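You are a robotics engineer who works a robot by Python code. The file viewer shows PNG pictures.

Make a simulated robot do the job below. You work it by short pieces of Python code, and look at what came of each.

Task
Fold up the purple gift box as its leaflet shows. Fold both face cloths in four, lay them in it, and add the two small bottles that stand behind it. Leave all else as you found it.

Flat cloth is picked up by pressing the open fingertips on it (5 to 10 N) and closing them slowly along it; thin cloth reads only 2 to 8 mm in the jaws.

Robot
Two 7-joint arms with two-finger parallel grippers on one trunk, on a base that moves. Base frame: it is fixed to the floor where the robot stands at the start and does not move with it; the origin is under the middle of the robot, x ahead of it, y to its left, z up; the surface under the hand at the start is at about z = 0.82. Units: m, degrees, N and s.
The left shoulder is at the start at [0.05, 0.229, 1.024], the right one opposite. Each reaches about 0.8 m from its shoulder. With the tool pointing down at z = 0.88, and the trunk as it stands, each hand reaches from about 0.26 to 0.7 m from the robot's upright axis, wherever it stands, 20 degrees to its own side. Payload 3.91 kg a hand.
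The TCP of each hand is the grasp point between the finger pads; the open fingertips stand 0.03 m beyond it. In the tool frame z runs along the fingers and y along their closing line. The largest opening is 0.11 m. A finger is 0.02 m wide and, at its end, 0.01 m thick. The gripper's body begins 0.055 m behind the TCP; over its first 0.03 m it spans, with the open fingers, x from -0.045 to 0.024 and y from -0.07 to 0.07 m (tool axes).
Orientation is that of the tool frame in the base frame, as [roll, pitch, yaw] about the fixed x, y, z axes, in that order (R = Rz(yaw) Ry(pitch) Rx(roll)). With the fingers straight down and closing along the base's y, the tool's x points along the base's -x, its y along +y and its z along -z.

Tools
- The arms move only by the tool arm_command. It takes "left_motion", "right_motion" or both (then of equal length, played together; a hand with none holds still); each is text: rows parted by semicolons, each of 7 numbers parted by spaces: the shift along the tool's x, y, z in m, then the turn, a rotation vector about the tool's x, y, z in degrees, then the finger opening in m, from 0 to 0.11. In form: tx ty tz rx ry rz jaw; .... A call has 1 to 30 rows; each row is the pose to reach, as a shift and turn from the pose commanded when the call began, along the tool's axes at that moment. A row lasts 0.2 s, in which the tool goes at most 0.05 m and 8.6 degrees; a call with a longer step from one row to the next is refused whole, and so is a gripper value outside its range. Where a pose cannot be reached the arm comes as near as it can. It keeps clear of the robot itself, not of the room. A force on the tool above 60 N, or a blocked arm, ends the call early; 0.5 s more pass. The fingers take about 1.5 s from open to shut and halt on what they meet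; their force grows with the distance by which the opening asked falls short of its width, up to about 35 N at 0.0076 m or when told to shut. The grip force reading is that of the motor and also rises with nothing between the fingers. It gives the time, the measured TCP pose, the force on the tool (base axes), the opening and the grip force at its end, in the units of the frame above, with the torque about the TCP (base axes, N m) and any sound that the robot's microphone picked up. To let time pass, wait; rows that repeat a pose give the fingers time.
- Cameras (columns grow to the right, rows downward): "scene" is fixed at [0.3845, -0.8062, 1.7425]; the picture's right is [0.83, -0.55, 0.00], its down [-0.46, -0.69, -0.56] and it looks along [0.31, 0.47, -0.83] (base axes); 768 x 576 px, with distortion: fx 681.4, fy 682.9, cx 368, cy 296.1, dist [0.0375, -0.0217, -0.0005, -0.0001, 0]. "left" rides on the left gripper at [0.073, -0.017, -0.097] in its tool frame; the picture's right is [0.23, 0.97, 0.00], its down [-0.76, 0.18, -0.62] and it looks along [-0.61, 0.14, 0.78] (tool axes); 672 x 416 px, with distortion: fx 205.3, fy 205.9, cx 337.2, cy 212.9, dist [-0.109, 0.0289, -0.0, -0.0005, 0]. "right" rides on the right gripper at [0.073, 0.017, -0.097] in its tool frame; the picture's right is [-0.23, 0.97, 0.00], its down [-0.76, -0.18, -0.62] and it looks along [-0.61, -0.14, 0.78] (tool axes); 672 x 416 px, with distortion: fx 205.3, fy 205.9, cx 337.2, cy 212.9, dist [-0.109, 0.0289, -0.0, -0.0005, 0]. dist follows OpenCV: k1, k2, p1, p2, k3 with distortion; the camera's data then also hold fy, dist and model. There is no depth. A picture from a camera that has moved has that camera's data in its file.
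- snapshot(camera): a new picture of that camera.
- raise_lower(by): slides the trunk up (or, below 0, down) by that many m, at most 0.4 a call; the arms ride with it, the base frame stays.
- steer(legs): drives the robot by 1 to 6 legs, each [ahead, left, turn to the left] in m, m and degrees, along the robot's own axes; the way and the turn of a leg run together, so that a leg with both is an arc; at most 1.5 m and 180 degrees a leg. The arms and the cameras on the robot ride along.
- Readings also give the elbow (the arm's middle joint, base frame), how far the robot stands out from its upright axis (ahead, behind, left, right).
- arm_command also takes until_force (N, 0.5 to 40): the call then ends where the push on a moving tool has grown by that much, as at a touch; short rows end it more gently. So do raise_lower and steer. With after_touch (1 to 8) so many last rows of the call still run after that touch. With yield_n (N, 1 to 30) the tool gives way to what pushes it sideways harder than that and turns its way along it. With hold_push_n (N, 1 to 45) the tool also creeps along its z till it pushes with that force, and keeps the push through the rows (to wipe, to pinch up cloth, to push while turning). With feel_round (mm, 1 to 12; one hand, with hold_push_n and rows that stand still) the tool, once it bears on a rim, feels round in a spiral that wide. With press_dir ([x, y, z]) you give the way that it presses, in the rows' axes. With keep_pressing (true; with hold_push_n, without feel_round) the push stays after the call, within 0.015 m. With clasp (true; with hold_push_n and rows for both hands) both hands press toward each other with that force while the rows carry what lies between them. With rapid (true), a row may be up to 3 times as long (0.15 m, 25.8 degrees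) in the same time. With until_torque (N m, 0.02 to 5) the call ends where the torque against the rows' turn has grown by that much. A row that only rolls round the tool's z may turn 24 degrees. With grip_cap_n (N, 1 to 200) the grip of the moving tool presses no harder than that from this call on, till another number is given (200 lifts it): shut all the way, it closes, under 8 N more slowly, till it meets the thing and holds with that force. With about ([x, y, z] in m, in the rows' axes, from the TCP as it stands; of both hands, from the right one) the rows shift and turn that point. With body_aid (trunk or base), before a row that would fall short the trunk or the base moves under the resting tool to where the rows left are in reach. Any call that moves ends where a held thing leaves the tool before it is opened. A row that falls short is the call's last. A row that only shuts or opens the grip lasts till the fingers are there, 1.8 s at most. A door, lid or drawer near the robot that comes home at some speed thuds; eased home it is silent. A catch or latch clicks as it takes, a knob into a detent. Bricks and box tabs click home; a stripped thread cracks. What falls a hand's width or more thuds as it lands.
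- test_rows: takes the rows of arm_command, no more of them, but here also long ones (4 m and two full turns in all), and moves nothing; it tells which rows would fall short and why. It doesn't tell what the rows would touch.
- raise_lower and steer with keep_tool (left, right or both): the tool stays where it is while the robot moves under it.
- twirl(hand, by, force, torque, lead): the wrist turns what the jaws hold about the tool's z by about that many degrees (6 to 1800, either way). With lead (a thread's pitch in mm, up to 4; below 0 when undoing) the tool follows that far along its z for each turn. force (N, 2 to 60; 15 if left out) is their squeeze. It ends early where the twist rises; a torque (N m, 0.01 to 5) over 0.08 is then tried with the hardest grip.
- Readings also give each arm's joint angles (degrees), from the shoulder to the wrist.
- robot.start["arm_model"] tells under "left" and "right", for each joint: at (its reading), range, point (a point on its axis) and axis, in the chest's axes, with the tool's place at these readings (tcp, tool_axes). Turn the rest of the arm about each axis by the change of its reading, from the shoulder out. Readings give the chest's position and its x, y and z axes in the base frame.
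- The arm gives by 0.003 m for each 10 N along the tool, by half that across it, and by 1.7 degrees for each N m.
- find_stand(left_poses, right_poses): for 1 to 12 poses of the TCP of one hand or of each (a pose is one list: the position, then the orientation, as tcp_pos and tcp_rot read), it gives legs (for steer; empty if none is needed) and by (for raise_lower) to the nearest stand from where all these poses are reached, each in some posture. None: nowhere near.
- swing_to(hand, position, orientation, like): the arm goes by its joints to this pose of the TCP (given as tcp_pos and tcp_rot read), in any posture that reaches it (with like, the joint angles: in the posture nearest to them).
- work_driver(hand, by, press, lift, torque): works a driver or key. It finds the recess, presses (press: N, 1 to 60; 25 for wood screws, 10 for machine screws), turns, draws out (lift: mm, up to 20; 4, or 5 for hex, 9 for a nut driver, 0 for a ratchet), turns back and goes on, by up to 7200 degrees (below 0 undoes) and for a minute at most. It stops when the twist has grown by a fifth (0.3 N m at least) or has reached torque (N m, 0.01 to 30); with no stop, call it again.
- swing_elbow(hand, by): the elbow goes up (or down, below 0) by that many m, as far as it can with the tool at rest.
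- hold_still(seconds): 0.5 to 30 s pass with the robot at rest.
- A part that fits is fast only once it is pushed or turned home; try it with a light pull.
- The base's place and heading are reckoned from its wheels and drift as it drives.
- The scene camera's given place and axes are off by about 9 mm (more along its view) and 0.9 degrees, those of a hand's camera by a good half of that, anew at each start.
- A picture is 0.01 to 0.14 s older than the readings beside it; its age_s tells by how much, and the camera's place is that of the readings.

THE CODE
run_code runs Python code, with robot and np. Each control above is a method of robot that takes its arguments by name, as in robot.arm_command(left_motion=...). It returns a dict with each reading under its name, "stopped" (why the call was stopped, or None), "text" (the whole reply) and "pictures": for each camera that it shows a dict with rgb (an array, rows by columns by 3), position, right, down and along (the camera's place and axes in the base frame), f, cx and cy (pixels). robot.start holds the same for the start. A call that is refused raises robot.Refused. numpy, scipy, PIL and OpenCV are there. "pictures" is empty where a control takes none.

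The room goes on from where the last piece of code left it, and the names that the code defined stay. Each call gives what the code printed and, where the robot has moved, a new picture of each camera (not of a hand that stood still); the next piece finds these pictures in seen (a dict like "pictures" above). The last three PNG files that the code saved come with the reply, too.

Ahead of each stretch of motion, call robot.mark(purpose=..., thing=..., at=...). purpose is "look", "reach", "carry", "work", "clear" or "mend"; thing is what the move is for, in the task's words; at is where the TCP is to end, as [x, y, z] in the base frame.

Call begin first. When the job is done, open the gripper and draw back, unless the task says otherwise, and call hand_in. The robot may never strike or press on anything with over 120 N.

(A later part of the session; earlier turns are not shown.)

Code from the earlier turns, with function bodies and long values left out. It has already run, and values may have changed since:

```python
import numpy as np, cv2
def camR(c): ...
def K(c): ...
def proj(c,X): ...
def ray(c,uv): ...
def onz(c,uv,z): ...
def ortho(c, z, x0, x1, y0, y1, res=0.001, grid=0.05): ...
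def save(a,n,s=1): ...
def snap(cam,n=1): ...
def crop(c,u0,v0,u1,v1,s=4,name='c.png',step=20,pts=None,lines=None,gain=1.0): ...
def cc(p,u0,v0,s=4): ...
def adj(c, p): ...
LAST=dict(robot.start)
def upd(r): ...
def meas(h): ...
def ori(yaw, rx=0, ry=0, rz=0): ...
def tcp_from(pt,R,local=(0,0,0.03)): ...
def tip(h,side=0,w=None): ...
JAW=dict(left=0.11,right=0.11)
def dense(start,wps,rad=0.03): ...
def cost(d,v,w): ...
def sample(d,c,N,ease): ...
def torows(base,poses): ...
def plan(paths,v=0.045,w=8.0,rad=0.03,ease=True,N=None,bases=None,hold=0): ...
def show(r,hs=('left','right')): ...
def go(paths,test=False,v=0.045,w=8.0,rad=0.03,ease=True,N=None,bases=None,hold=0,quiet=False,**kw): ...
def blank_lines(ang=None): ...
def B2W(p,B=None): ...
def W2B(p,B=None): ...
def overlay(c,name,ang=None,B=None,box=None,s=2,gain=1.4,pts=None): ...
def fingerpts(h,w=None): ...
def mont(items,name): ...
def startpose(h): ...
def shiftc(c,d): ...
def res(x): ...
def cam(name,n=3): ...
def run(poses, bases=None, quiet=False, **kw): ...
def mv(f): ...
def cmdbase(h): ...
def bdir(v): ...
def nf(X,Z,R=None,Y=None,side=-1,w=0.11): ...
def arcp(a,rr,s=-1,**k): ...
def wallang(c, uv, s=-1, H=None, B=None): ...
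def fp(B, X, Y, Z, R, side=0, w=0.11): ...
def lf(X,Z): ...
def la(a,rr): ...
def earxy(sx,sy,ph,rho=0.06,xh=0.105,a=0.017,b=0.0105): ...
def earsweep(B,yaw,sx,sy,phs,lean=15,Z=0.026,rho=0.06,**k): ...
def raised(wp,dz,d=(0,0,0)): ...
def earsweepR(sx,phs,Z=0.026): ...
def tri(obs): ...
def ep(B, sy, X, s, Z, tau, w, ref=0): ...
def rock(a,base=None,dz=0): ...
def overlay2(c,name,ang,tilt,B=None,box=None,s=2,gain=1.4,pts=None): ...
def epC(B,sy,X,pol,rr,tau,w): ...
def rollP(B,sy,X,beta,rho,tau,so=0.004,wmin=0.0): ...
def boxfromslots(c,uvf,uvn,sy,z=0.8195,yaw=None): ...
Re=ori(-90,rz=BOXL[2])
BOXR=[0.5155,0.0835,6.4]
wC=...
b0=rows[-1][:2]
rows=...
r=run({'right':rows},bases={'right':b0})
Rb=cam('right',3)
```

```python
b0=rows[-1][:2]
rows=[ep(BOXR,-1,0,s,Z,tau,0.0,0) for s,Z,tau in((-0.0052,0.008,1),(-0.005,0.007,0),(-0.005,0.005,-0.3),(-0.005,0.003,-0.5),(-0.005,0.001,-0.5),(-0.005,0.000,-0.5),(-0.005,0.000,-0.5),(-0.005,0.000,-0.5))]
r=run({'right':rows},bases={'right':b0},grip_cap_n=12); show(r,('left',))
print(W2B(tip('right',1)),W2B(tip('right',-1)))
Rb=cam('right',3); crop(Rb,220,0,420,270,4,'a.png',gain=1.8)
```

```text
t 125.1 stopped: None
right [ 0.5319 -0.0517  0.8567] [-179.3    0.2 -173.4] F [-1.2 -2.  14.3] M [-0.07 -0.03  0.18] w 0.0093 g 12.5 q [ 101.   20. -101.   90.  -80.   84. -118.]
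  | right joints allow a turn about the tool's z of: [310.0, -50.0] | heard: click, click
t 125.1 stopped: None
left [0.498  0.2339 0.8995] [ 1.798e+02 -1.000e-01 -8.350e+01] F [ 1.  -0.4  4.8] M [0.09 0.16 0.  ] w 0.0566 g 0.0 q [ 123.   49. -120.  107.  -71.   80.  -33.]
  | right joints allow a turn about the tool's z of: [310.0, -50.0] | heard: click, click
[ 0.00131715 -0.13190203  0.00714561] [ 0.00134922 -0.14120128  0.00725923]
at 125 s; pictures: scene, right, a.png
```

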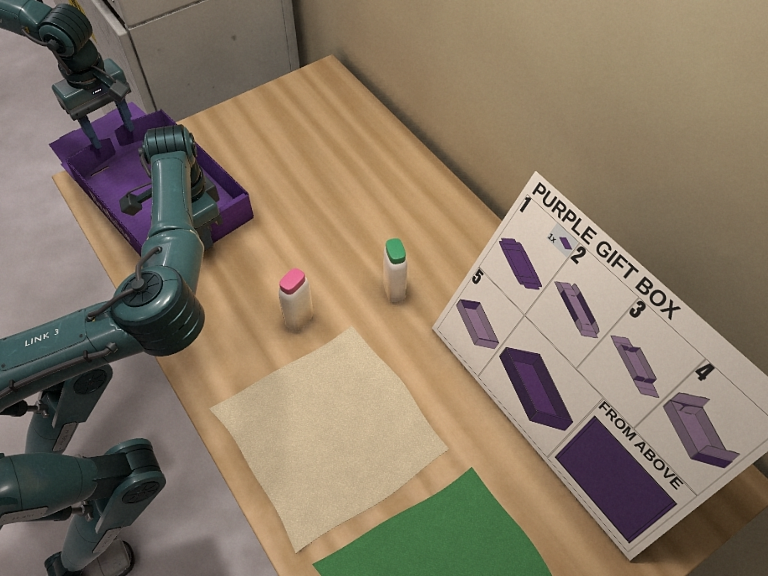

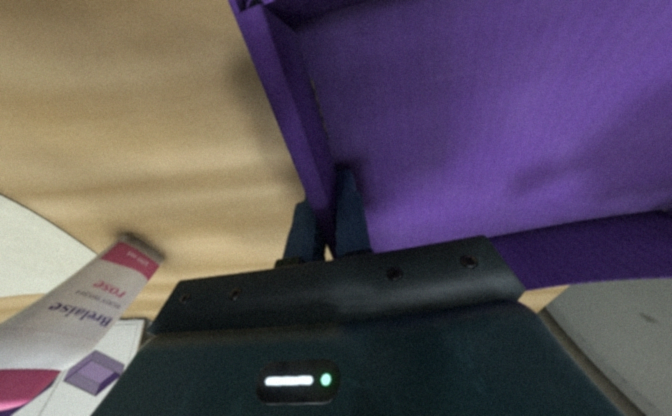

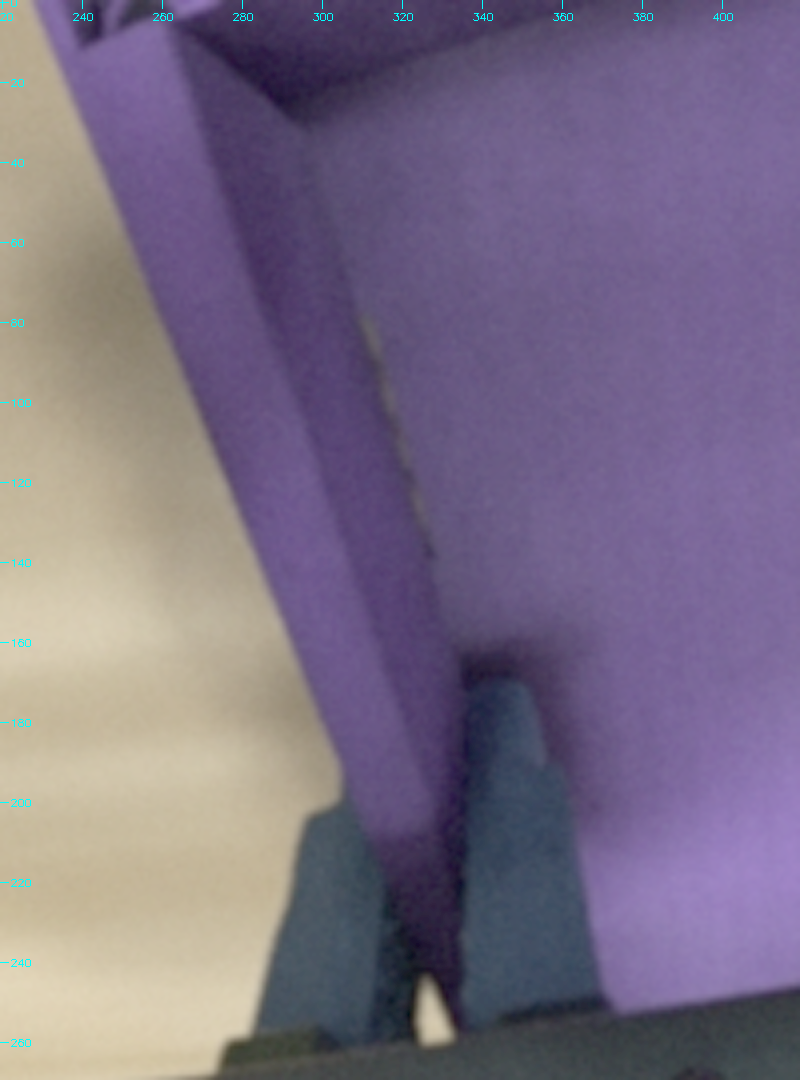

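```python
BOXL=[0.5152,0.0905,6.4]; BOX=BOXL
JAW['right']=0.01
wr=[ep(BOXR,-1,0,-0.005,0.008,0,0.035,0),ep(BOXR,-1,0,-0.015,0.009,0,0.075,0),ep(BOXR,-1,0,-0.03,0.008,0,0.108,0),ep(BOXR,-1,0,-0.047,0.004,0,0.108,0)]
wl=[fp(BOXL,0,0.147,0.078,Re,0,0.056),fp(BOXL,0,0.20,0.09,ori(230,rx=-10,rz=BOXL[2]),0,0.03),ep(BOXL,1,0,0.145,0.06,36,0),ep(BOXL,1,0,0.142,0.015,40,0)]
wl2=[ep(BOXL,1,0,0.137,-0.017,40,0),ep(BOXL,1,0,0.112,-0.042,40,0)]
wA=[ep(BOXL,1,0,0.111,-0.01,40,0)]+[epC(BOXL,1,0,*v) for v in((7,0.103,40,0),(18,0.100,39,0),(30,0.097,36,0.006),(42,0.094,33,0.014),(54,0.092,30,0.022),(66,0.091,28,0.03),(80,0.092,26,0.04),(92,0.095,25,0.044))]
print(wl[-1][1].apply([0,0,1]))
rt=go({'left':wl+wl2+wA},test=True,rad=0.004,v=0.02)
if 'every row' in rt['text']:
    robot.mark(purpose='reach',thing='left end wall of the gift box',at=[float(v) for v in wl[-1][0]])
    r=go({'left':wl,'right':wr},rad=0.01,v=0.03,bases={'left':cmdbase('left'),'right':rows[-1][:2]},grip_cap_n=200)
    p0,R0_=meas('right')
    r=run({'right':[(p0,R0_,0.108)]*4},hold_push_n=16,press=[0,0,-1],keep_pressing=True)
    A2=dict(R=90,Ri=180,near=88,far=88,fr=90,nr=90,nl=78,fl=78)
    L2=cam('left',2); overlay(L2,'a.png',A2)
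    Rb=cam('right',2); overlay(Rb,'b.png',A2,B=BOXR)
```

```text
[ 0.07165085 -0.63878171 -0.76604444]
30 rows: every row is in reach
t 129.3 stopped: None
left [0.482  0.3919 0.8572] [-139.9    0.  -173.6] F [-0.2  0.  -0.6] M [-0.03 -0.01  0.05] w 0.0 g 24.4 q [  99.   82. -104.   90.  -49.   77. -172.]
right [ 0.5261 -0.01    0.8541] [-1.799e+02 -1.000e-01 -1.737e+02] F [-0.1  0.  -0.2] M [-0.01 -0.02  0.  ] w 0.1085 g 0.1 q [ 101.   14. -101.   86.  -79.   83. -116.]
  | left joints allow a turn about the tool's z of: [0.0, -340.0] | right joints allow a turn about the tool's z of: [310.0, -50.0]
t 130.3 stopped: None
right [ 0.5261 -0.0105  0.8487] [ 1.791e+02  1.000e-01 -1.737e+02] F [-0.7 -1.8 15.3] M [0.37 0.06 0.05] w 0.1079 g 0.0 q [ 100.   14. -101.   87.  -79.   82. -116.]
  | right joints allow a turn about the tool's z of: [310.0, -50.0]
at 130 s; pictures: scene, right, left, a.png, b.png
```

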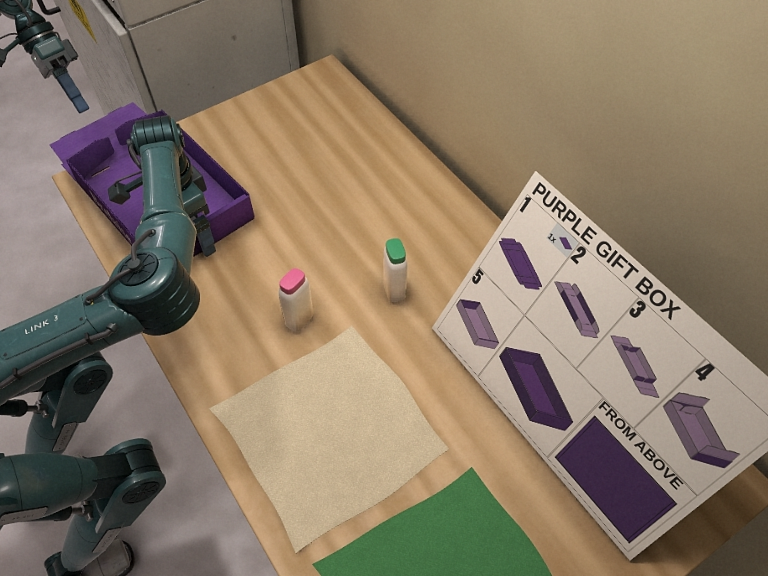

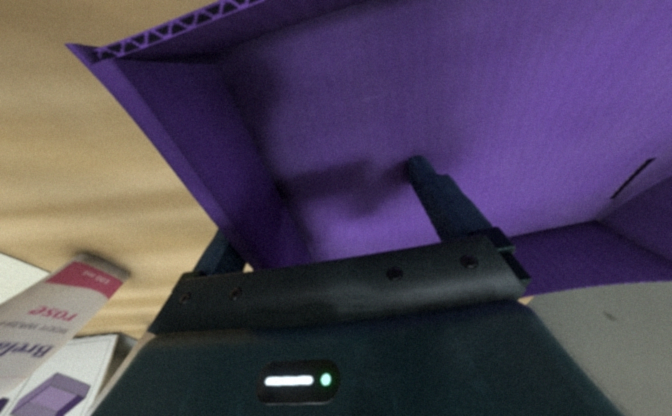

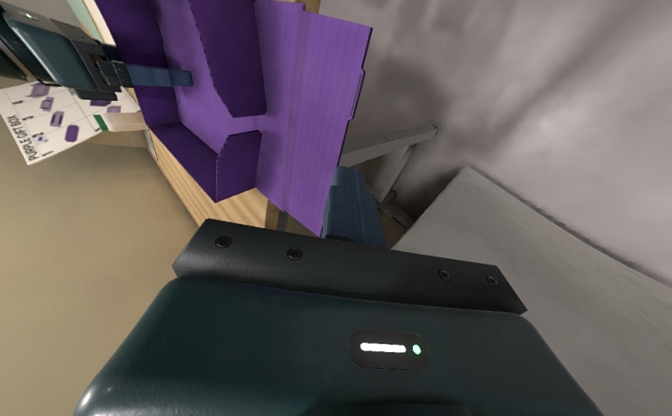

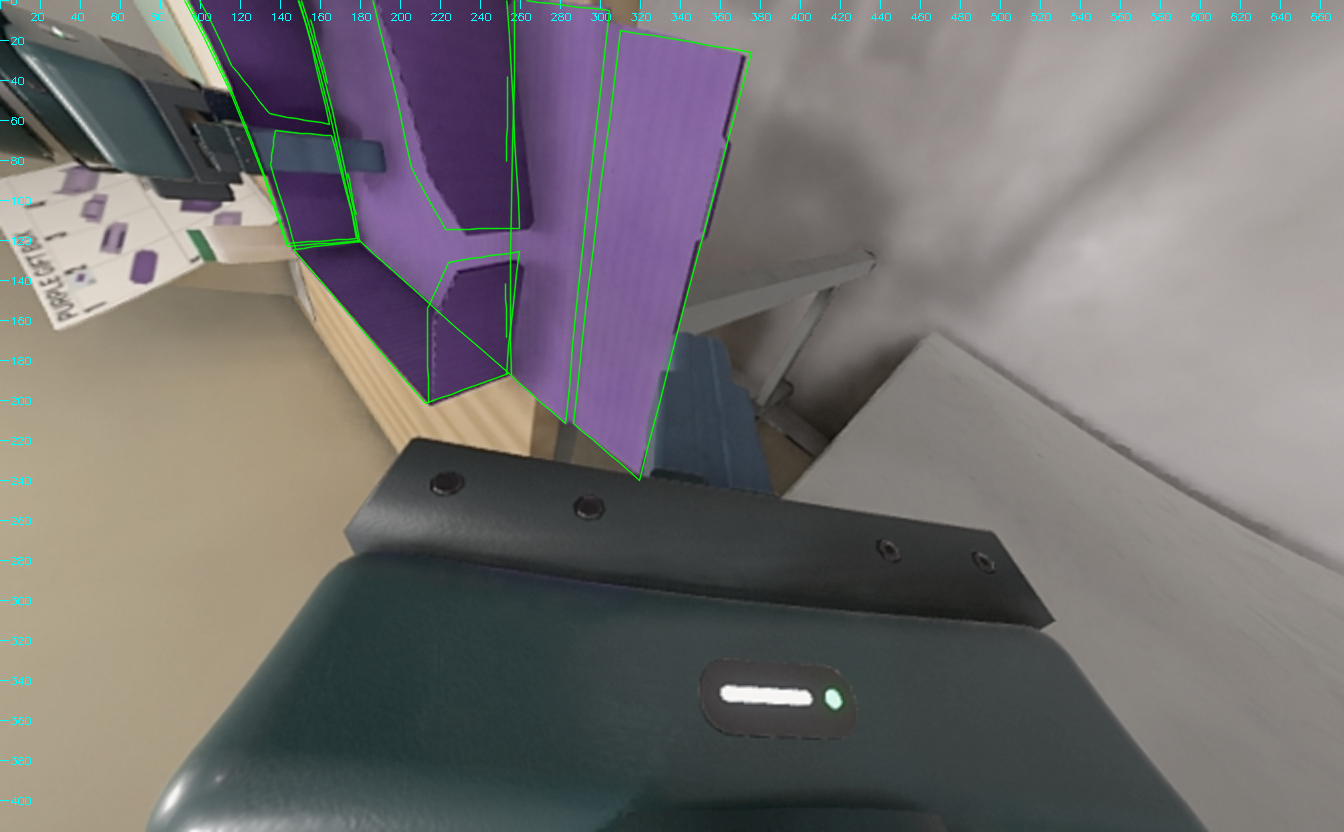

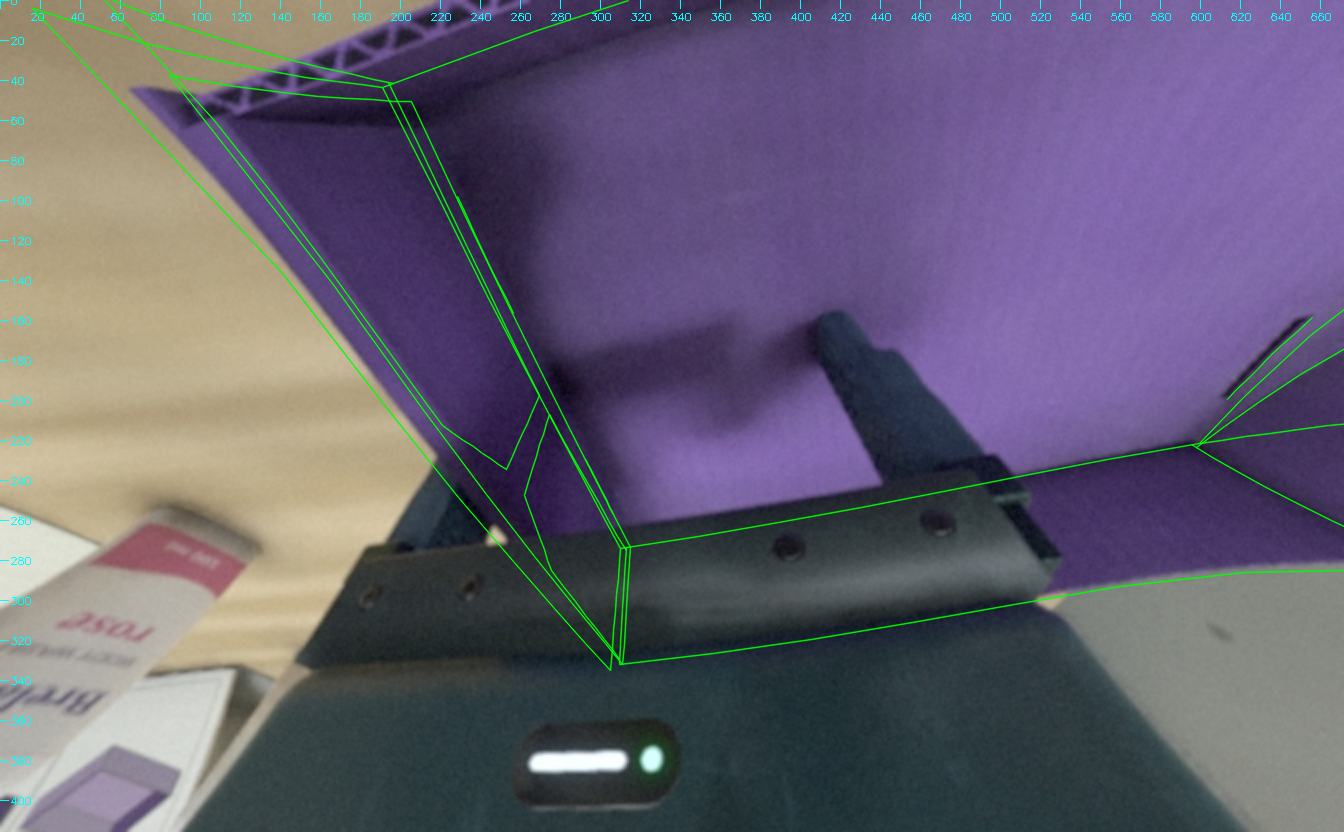

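```python
BOXL=[0.5162,0.0905,6.6]; BOX=BOXL
wl2=[ep(BOXL,1,0,0.138,-0.017,40,0),ep(BOXL,1,0,0.113,-0.042,40,0)]
wA=[ep(BOXL,1,0,0.111,-0.01,40,0)]+[epC(BOXL,1,0,*v) for v in((7,0.103,40,0),(18,0.100,39,0),(30,0.097,36,0.006),(42,0.094,33,0.014),(54,0.092,30,0.022),(66,0.091,28,0.03),(80,0.092,26,0.04),(92,0.095,25,0.044))]
wB=[epC(BOXL,1,0,103,0.098,25,0.044),ep(BOXL,1,0,-0.029,0.082,25,0.046,1),rollP(BOXL,1,0,90,0.033,25,so=0.005),rollP(BOXL,1,0,108,0.034,21,so=0.005)]
r=go({'left':wl2},rad=0.008,v=0.018)
if not r['stopped'] and abs(LAST['left_tcp_pos'][2]-wl2[-1][0][2])<0.004:
    robot.mark(purpose='work',thing='left end wall of the gift box',at=[float(v) for v in wA[-1][0]])
    r=go({'left':wA},rad=0.004,v=0.016); show(r,('right',))
    A2=dict(R=90,Ri=180,near=88,far=88,fr=90,nr=90,nl=85,fl=85,L=82,Li=28)
    L2=cam('left',2); overlay(L2,'a.png',A2)
    Rb=cam('right',2); crop(Rb,480,40,672,320,4,'b.png',gain=1.8)
```

```text
t 131.9 stopped: None
left [0.4848 0.3628 0.7999] [-1.400e+02  1.000e-01 -1.737e+02] F [-0.2  0.1 -0.5] M [-0.04 -0.01  0.05] w 0.0 g 24.7 q [  68.   80.  -79.   92.  -54.   70. -172.]
  | left joints allow a turn about the tool's z of: [0.0, -340.0]
t 134.9 stopped: None
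left [0.496  0.2684 0.9288] [-1.554e+02 -1.000e-01 -1.730e+02] F [ 0.1  3.1 -1.1] M [ 0.05 -0.02  0.02] w 0.0445 g 1.2 q [  85.   67.  -70.  105.  -70.   88. -133.]
  | left joints allow a turn about the tool's z of: [40.0, -310.0]
t 134.9 stopped: None
right [ 0.5262 -0.0105  0.8487] [ 1.791e+02  1.000e-01 -1.737e+02] F [-0.7 -2.  15.1] M [0.37 0.08 0.05] w 0.1079 g 0.1 q [ 100.   14. -101.   87.  -79.   81. -116.]
  | left joints allow a turn about the tool's z of: [40.0, -310.0]
at 135 s; pictures: scene, left, a.png, b.png
```

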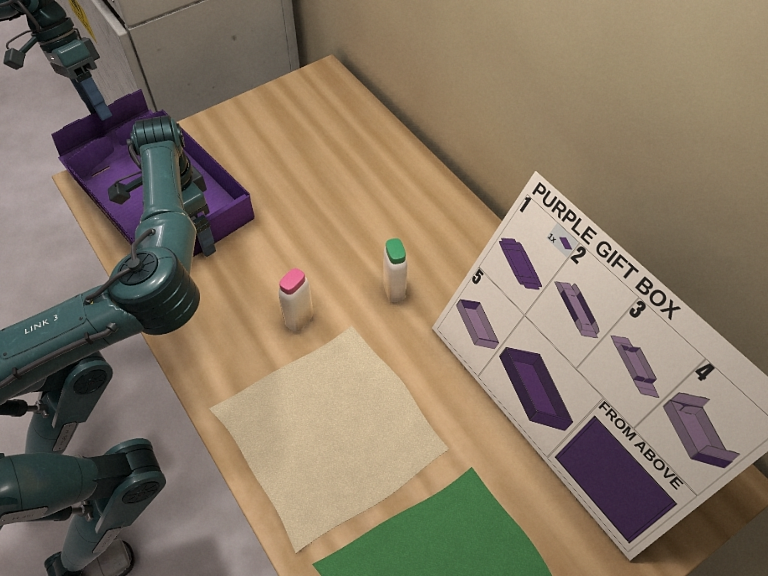

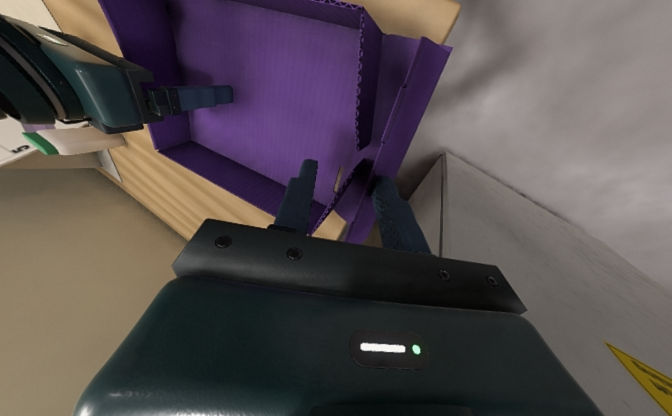

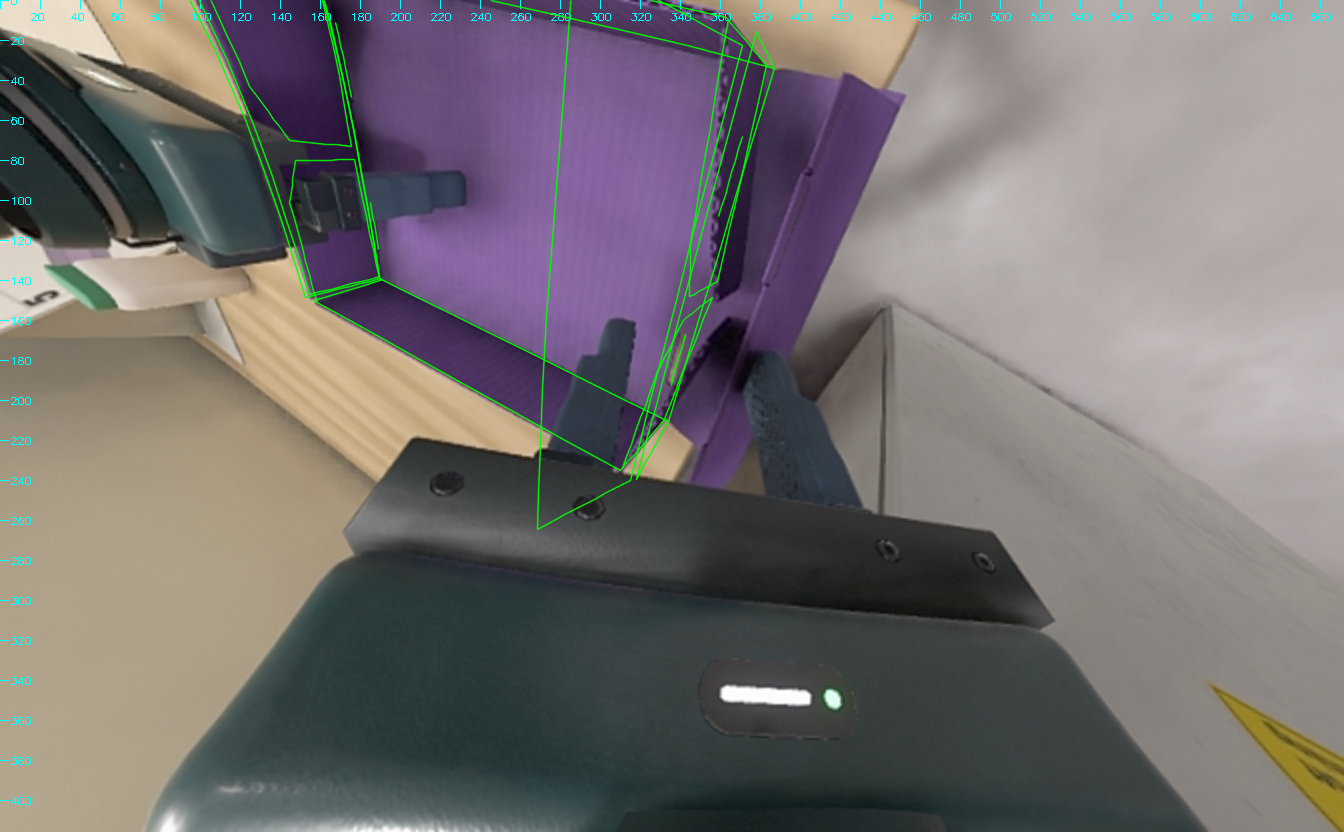

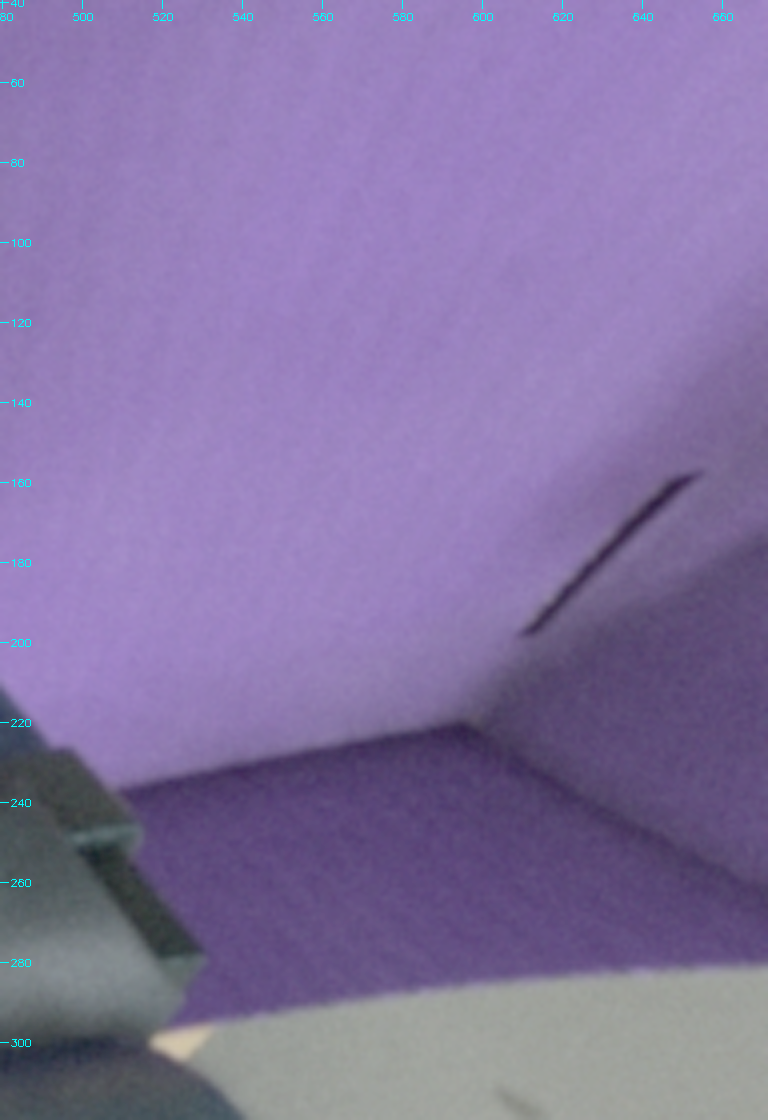

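```python
w1=[ep(BOXL,1,0,0.05,0.088,26,0.035,1),ep(BOXL,1,0,0.12,0.082,28,0.0,1)]
rt=go({'left':w1},test=True,rad=0.01,v=0.025)
robot.mark(purpose='mend',thing='left end wall of the gift box',at=[float(v) for v in w1[-1][0]])
r=go({'left':w1},rad=0.01,v=0.022)
A2=dict(R=90,Ri=180,near=88,far=88,fr=90,nr=90,nl=76,fl=76,L=14,Li=35)
L2=cam('left',2); overlay(L2,'a.png',A2)
S1=cam('scene',2); overlay(S1,'b.png',A2,box=(20,70,220,230),s=6)
```

```text
6 rows: every row is in reach
t 136.5 stopped: None
left [0.4845 0.3633 0.9273] [-1.517e+02 -1.000e-01 -1.735e+02] F [-0.1  0.  -0.6] M [-0.03  0.01  0.03] w 0.0 g 26.8 q [  81.   78.  -67.   97.  -65.   91. -151.]
  | left joints allow a turn about the tool's z of: [20.0, -320.0]
at 137 s; pictures: scene, left, a.png, b.png
```

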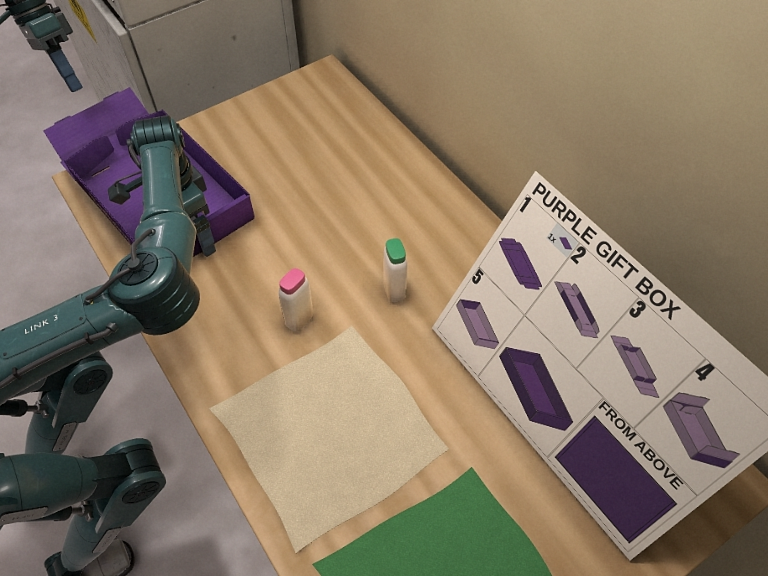

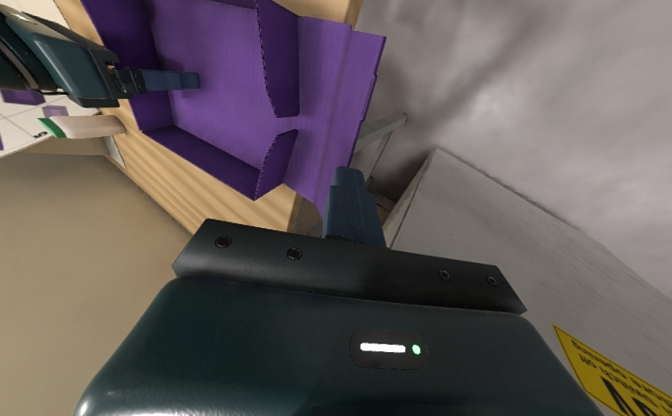

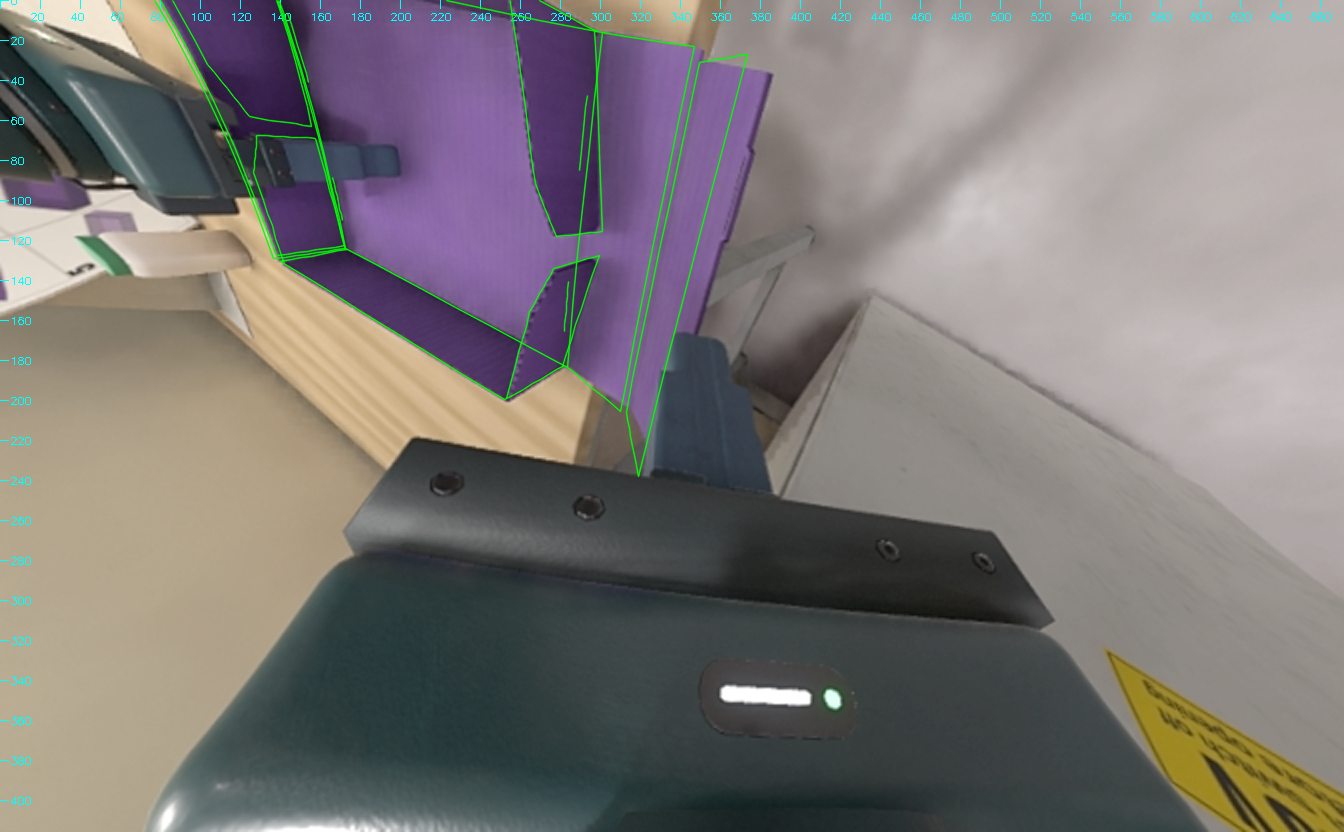

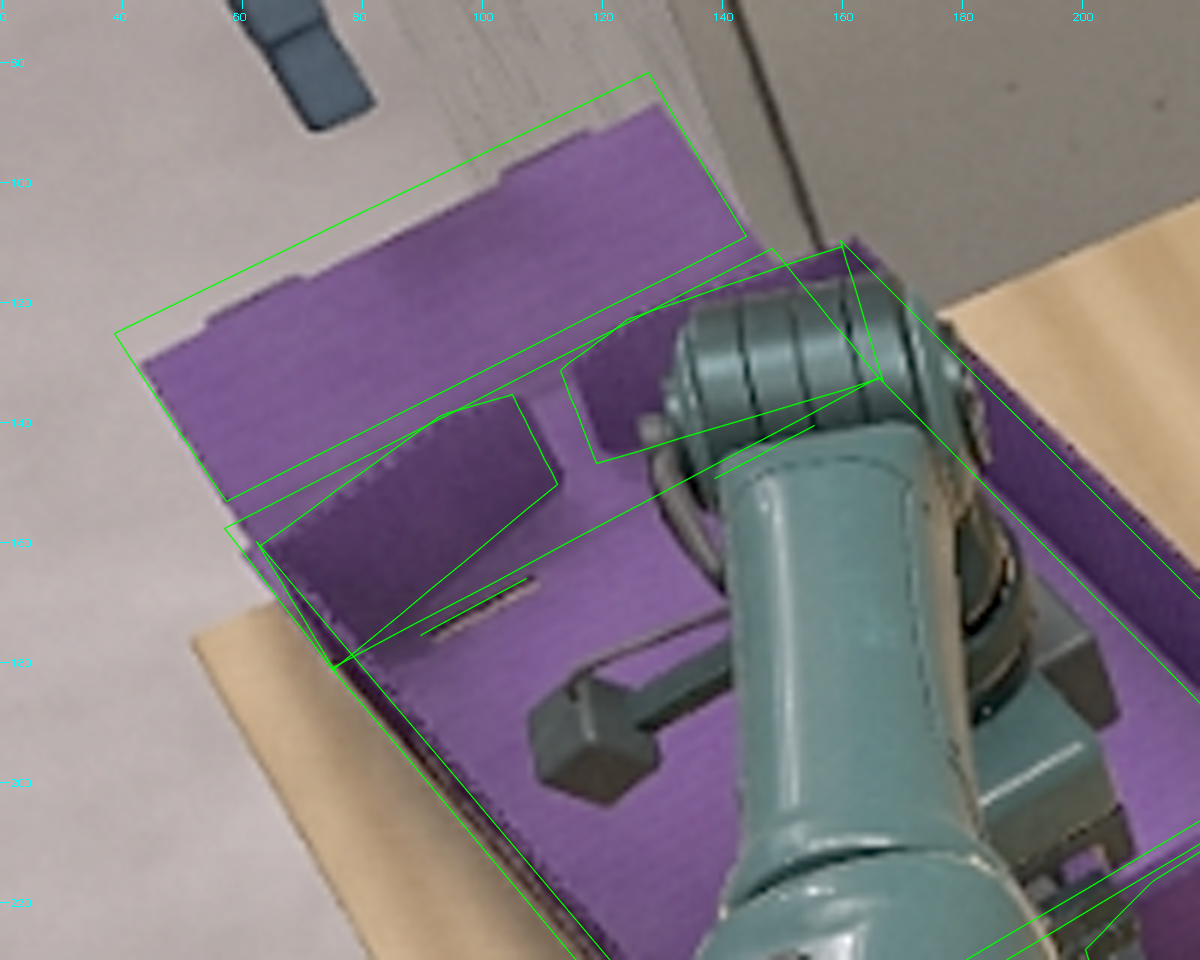

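```python
def epCxy(B,sy,X,s,Z,tau,w): return ep(B,sy,X,s+0.009*np.cos(np.radians(tau)),Z-0.009*np.sin(np.radians(tau)),tau,w,1)
w1=[epCxy(BOXL,1,0,0.126,0.05,38,0),epCxy(BOXL,1,0,0.112,0.02,46,0),epCxy(BOXL,1,0,0.082,0.004,48,0)]
wA=[epC(BOXL,1,0,*v) for v in((14,0.080,47,0),(28,0.079,44,0),(42,0.079,39,0.008),(56,0.081,33,0.018),(70,0.084,28,0.028),(82,0.089,26,0.038))]
rt=go({'left':w1+wA+wB},test=True,rad=0.004,v=0.02)
if 'every row' in rt['text']:
    robot.mark(purpose='work',thing='left end wall of the gift box',at=[float(v) for v in wA[-1][0]])
    r=go({'left':w1+wA},rad=0.005,v=0.016); show(r,('right',))
    A2=dict(R=90,Ri=180,near=88,far=88,fr=90,nr=90,nl=80,fl=80,L=73,Li=28)
    L2=cam('left',2); overlay(L2,'a.png',A2)
```

```text
17 rows: every row is in reach
t 139.9 stopped: None
left [0.4942 0.2815 0.9228] [-1.541e+02  1.000e-01 -1.734e+02] F [-0.6  1.7 -0.7] M [ 0.05 -0.01  0.03] w 0.038 g 0.1 q [  85.   70.  -72.  104.  -69.   86. -137.]
  | left joints allow a turn about the tool's z of: [30.0, -310.0]
t 139.9 stopped: None
right [ 0.5261 -0.0104  0.8487] [ 179.1    0.2 -173.7] F [-0.9 -2.1 16.8] M [0.36 0.07 0.05] w 0.1079 g 0.1 q [ 100.   14. -101.   87.  -79.   81. -116.]
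  | left joints allow a turn about the tool's z of: [30.0, -310.0]
at 140 s; pictures: scene, left, a.png
```

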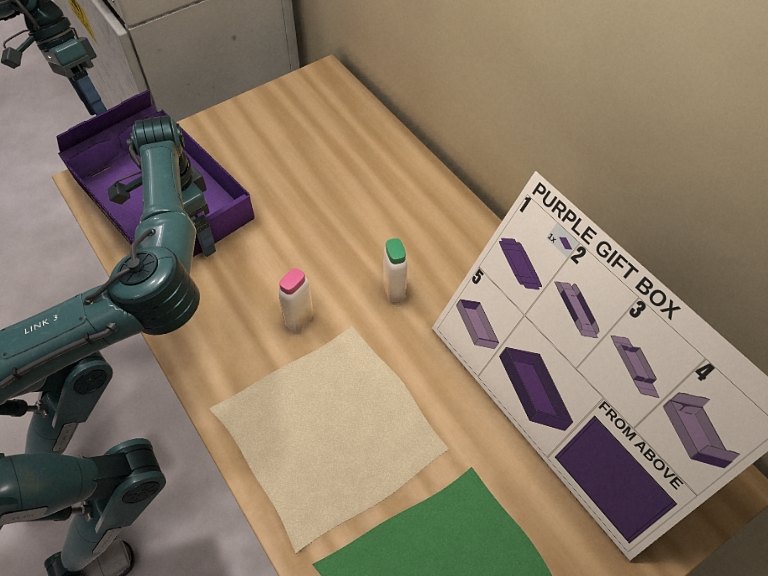

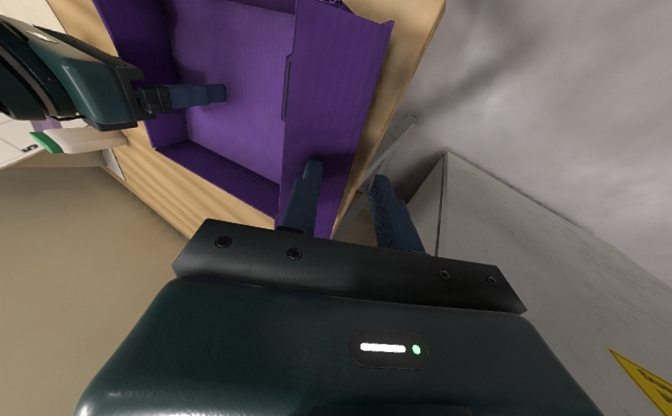

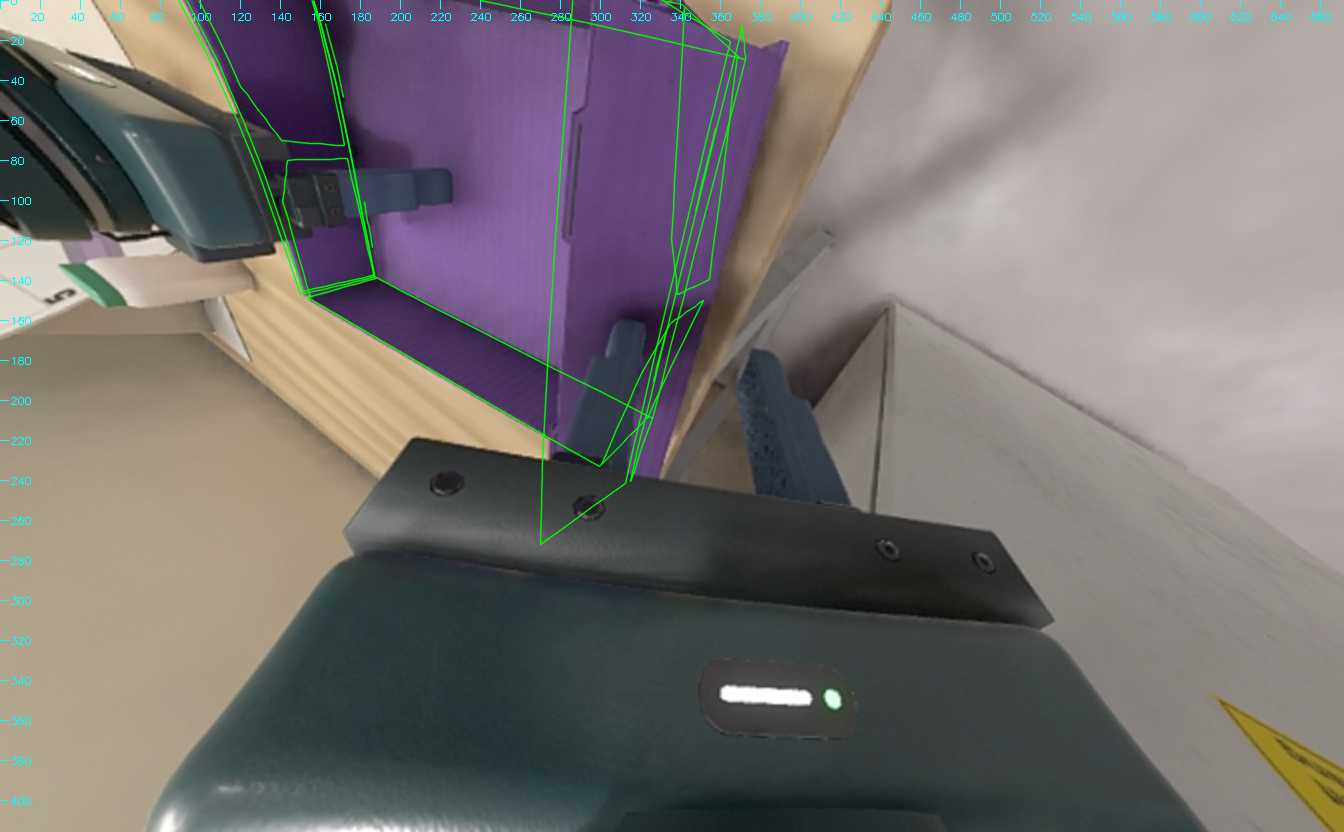

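```python
wB=[epC(BOXL,1,0,94,0.091,25,0.043),epC(BOXL,1,0,106,0.093,25,0.044),ep(BOXL,1,0,-0.029,0.079,25,0.045,1),rollP(BOXL,1,0,90,0.033,25,so=0.004),rollP(BOXL,1,0,108,0.034,21,so=0.004)]
robot.mark(purpose='work',thing='left inner wall of the gift box',at=[float(v) for v in wB[-1][0]])
r=go({'left':wB},bases={'left':wA[-1][:2]},rad=0.003,v=0.011,hold=1); show(r,('right',))
print(W2B(tip('left',-1)),W2B(tip('left',1)))
A2=dict(R=90,Ri=180,near=88,far=88,fr=90,nr=90,nl=90,fl=90,L=90,Li=103)
L2=cam('left',2); overlay(L2,'a.png',A2)
Rb=cam('right',2); crop(Rb,480,40,672,320,4,'b.png',gain=1.8)
```

```text
t 142.0 stopped: None
left [0.5011 0.2244 0.895 ] [-1.588e+02  1.000e-01 -1.732e+02] F [0.2 0.2 3. ] M [-0.15 -0.03  0.03] w 0.045 g 0.5 q [  86.   62.  -77.  108.  -76.   83. -127.]
  | left joints allow a turn about the tool's z of: [40.0, -300.0]
t 142.0 stopped: None
right [ 0.5262 -0.0104  0.8487] [ 179.1    0.2 -173.7] F [-0.4 -1.5 16.9] M [0.43 0.09 0.07] w 0.1079 g 0.1 q [ 100.   14. -101.   87.  -79.   81. -116.]
  | left joints allow a turn about the tool's z of: [40.0, -300.0]
[0.00053586 0.10292246 0.05566687] [0.00041782 0.14487687 0.03939379]
at 142 s; pictures: scene, left, a.png, b.png
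```

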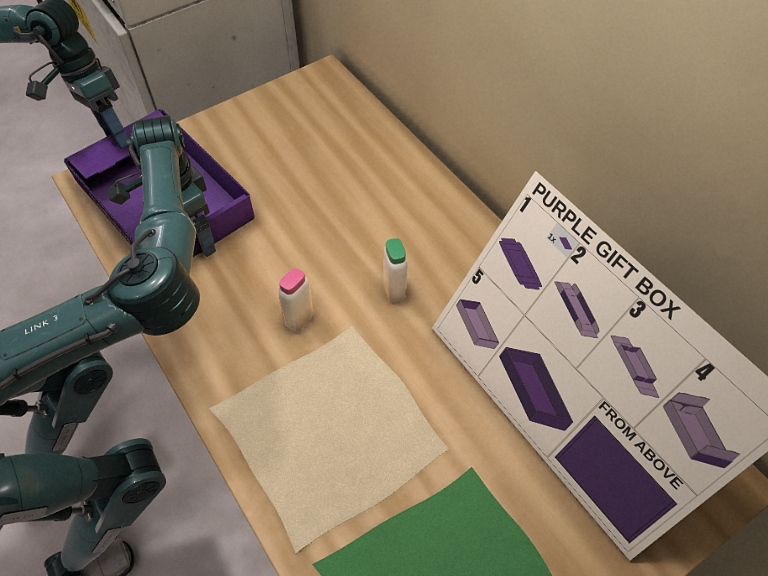

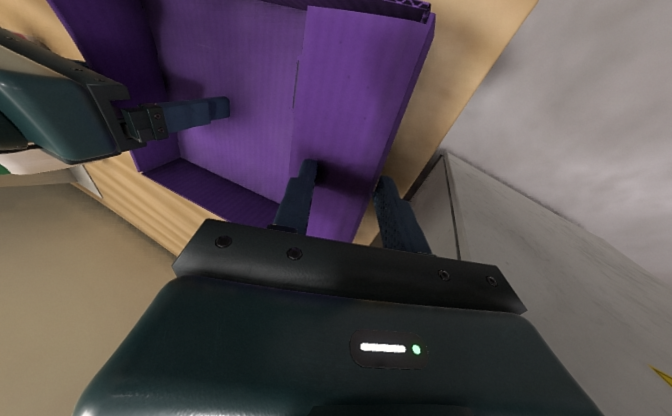

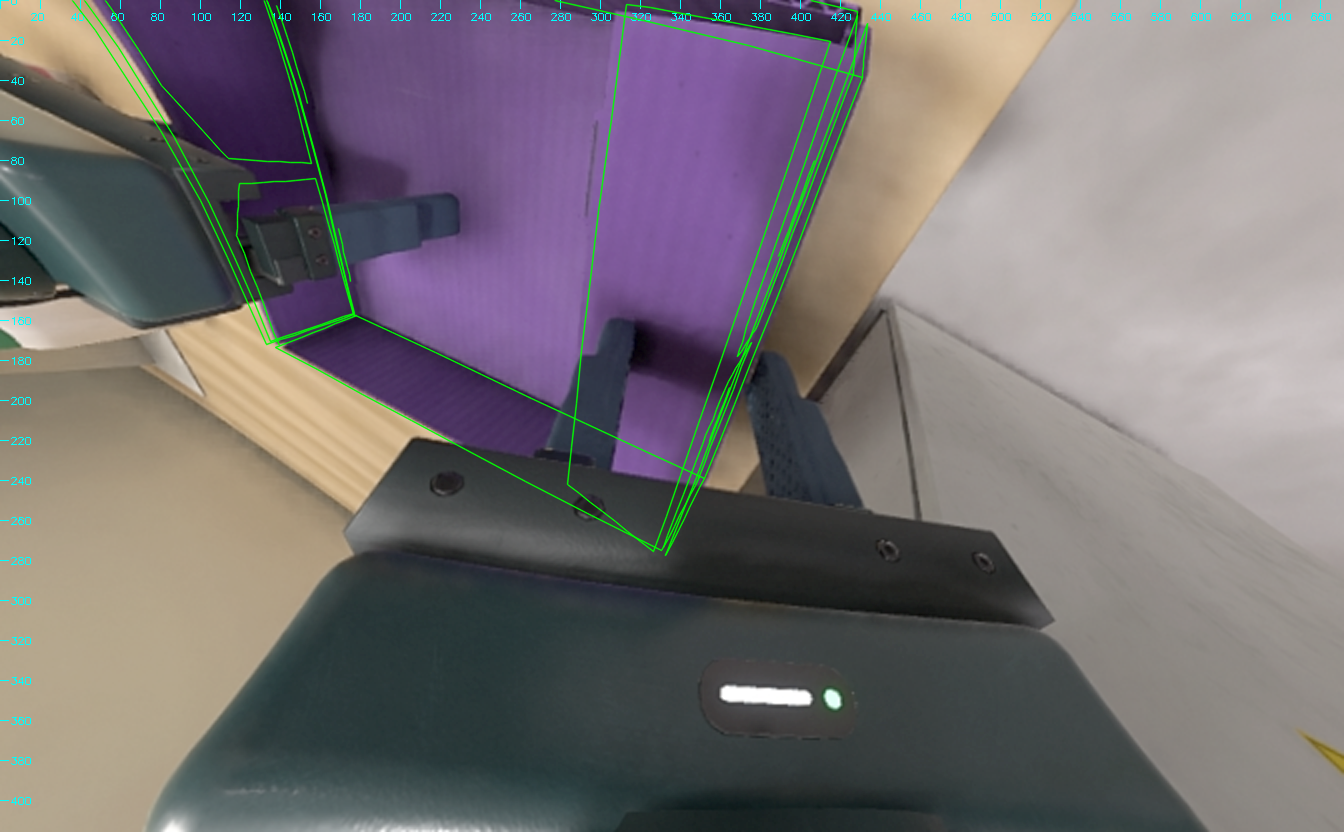

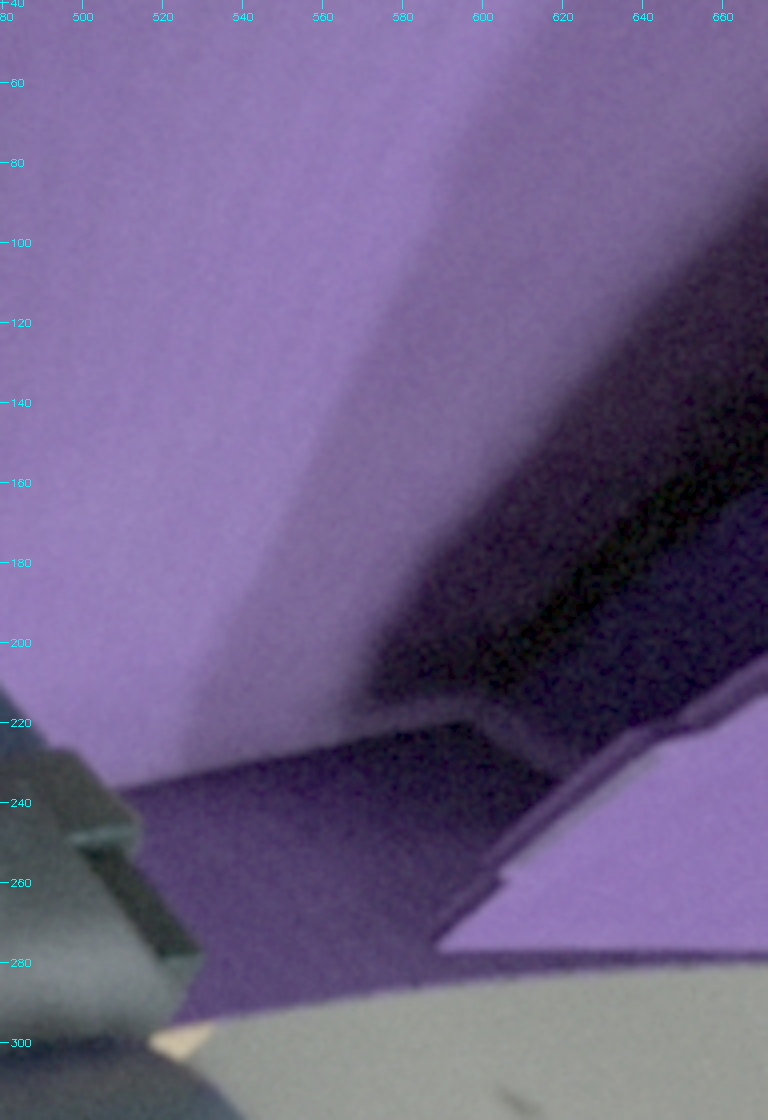

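```python
wC=[rollP(BOXL,1,0,b,rho,tau,so=0.0025) for b,rho,tau in((122,0.037,16),(136,0.041,10),(149,0.045,4),(160,0.049,-1))]
print([round(float(w[2]),4) for w in wC],[W2B(w[0]+w[1].apply([0,0,0.03])).round(4) for w in wC])
robot.mark(purpose='work',thing='left inner wall of the gift box',at=[float(v) for v in wC[-1][0]])
r=go({'left':wC},bases={'left':wB[-1][:2]},rad=0.002,v=0.007,w=4)
print(W2B(tip('left',-1)),W2B(tip('left',1)))
rows=[ep(BOXL,1,0,s,Z,tau,w,0) for s,Z,tau,w in((-0.009,0.0125,-1,0.018),(-0.008,0.0128,0,0.008),(-0.007,0.013,1,0.0),(-0.006,0.013,2,0.0),(-0.0055,0.013,2.5,0.0),(-0.0055,0.013,2.5,0.0),(-0.0055,0.013,2.5,0.0))]
r=run({'left':rows},bases={'left':wC[-1][:2]}); show(r,('right',))
print(W2B(tip('left',-1)),W2B(tip('left',1)))
L2=cam('left',2); crop(L2,260,0,460,270,4,'a.png',gain=1.8)
```

```text
[0.0424, 0.0391, 0.0338, 0.0276] [array([-0.    ,  0.1236,  0.0377]), array([-0.    ,  0.1247,  0.0293]), array([-0.    ,  0.1271,  0.0214]), array([0.    , 0.1302, 0.0144])]
t 144.4 stopped: stopped in row 7 (left hand): the held thing left the tool; the commanded pose is now the measured one
left [0.502  0.2198 0.867 ] [ 1.792e+02 -1.000e-01 -1.732e+02] F [-2.   0.2  1.1] M [-0.06  0.02  0.03] w 0.0274 g 3.5 q [  90.   50.  -84.  107.  -88.   96. -117.]
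  | left joints allow a turn about the tool's z of: [50.0, -290.0] | stopped in row 7 (left hand): the held thing left the tool; the commanded pose is now the measured one
[0.00074915 0.1167953  0.01731169] [0.00065418 0.14419247 0.01769425]
t 146.1 stopped: None
left [0.5011 0.2278 0.8686] [-177.2    0.  -173.2] F [-1.9  3.6  7.1] M [-0.08  0.01 -0.01] w 0.0139 g 33.1 q [  89.   54.  -83.  107.  -87.   94. -119.]
  | left joints allow a turn about the tool's z of: [50.0, -290.0]
t 146.1 stopped: None
right [ 0.5261 -0.0105  0.8487] [ 179.1    0.3 -173.7] F [-0.4 -2.2 16.7] M [0.41 0.05 0.04] w 0.1079 g 0.0 q [ 100.   14. -101.   87.  -79.   81. -116.]
  | left joints allow a turn about the tool's z of: [50.0, -290.0]
[0.00081029 0.12971849 0.01947532] [0.00076183 0.14360181 0.01879631]
at 146 s; pictures: scene, left, a.png
```

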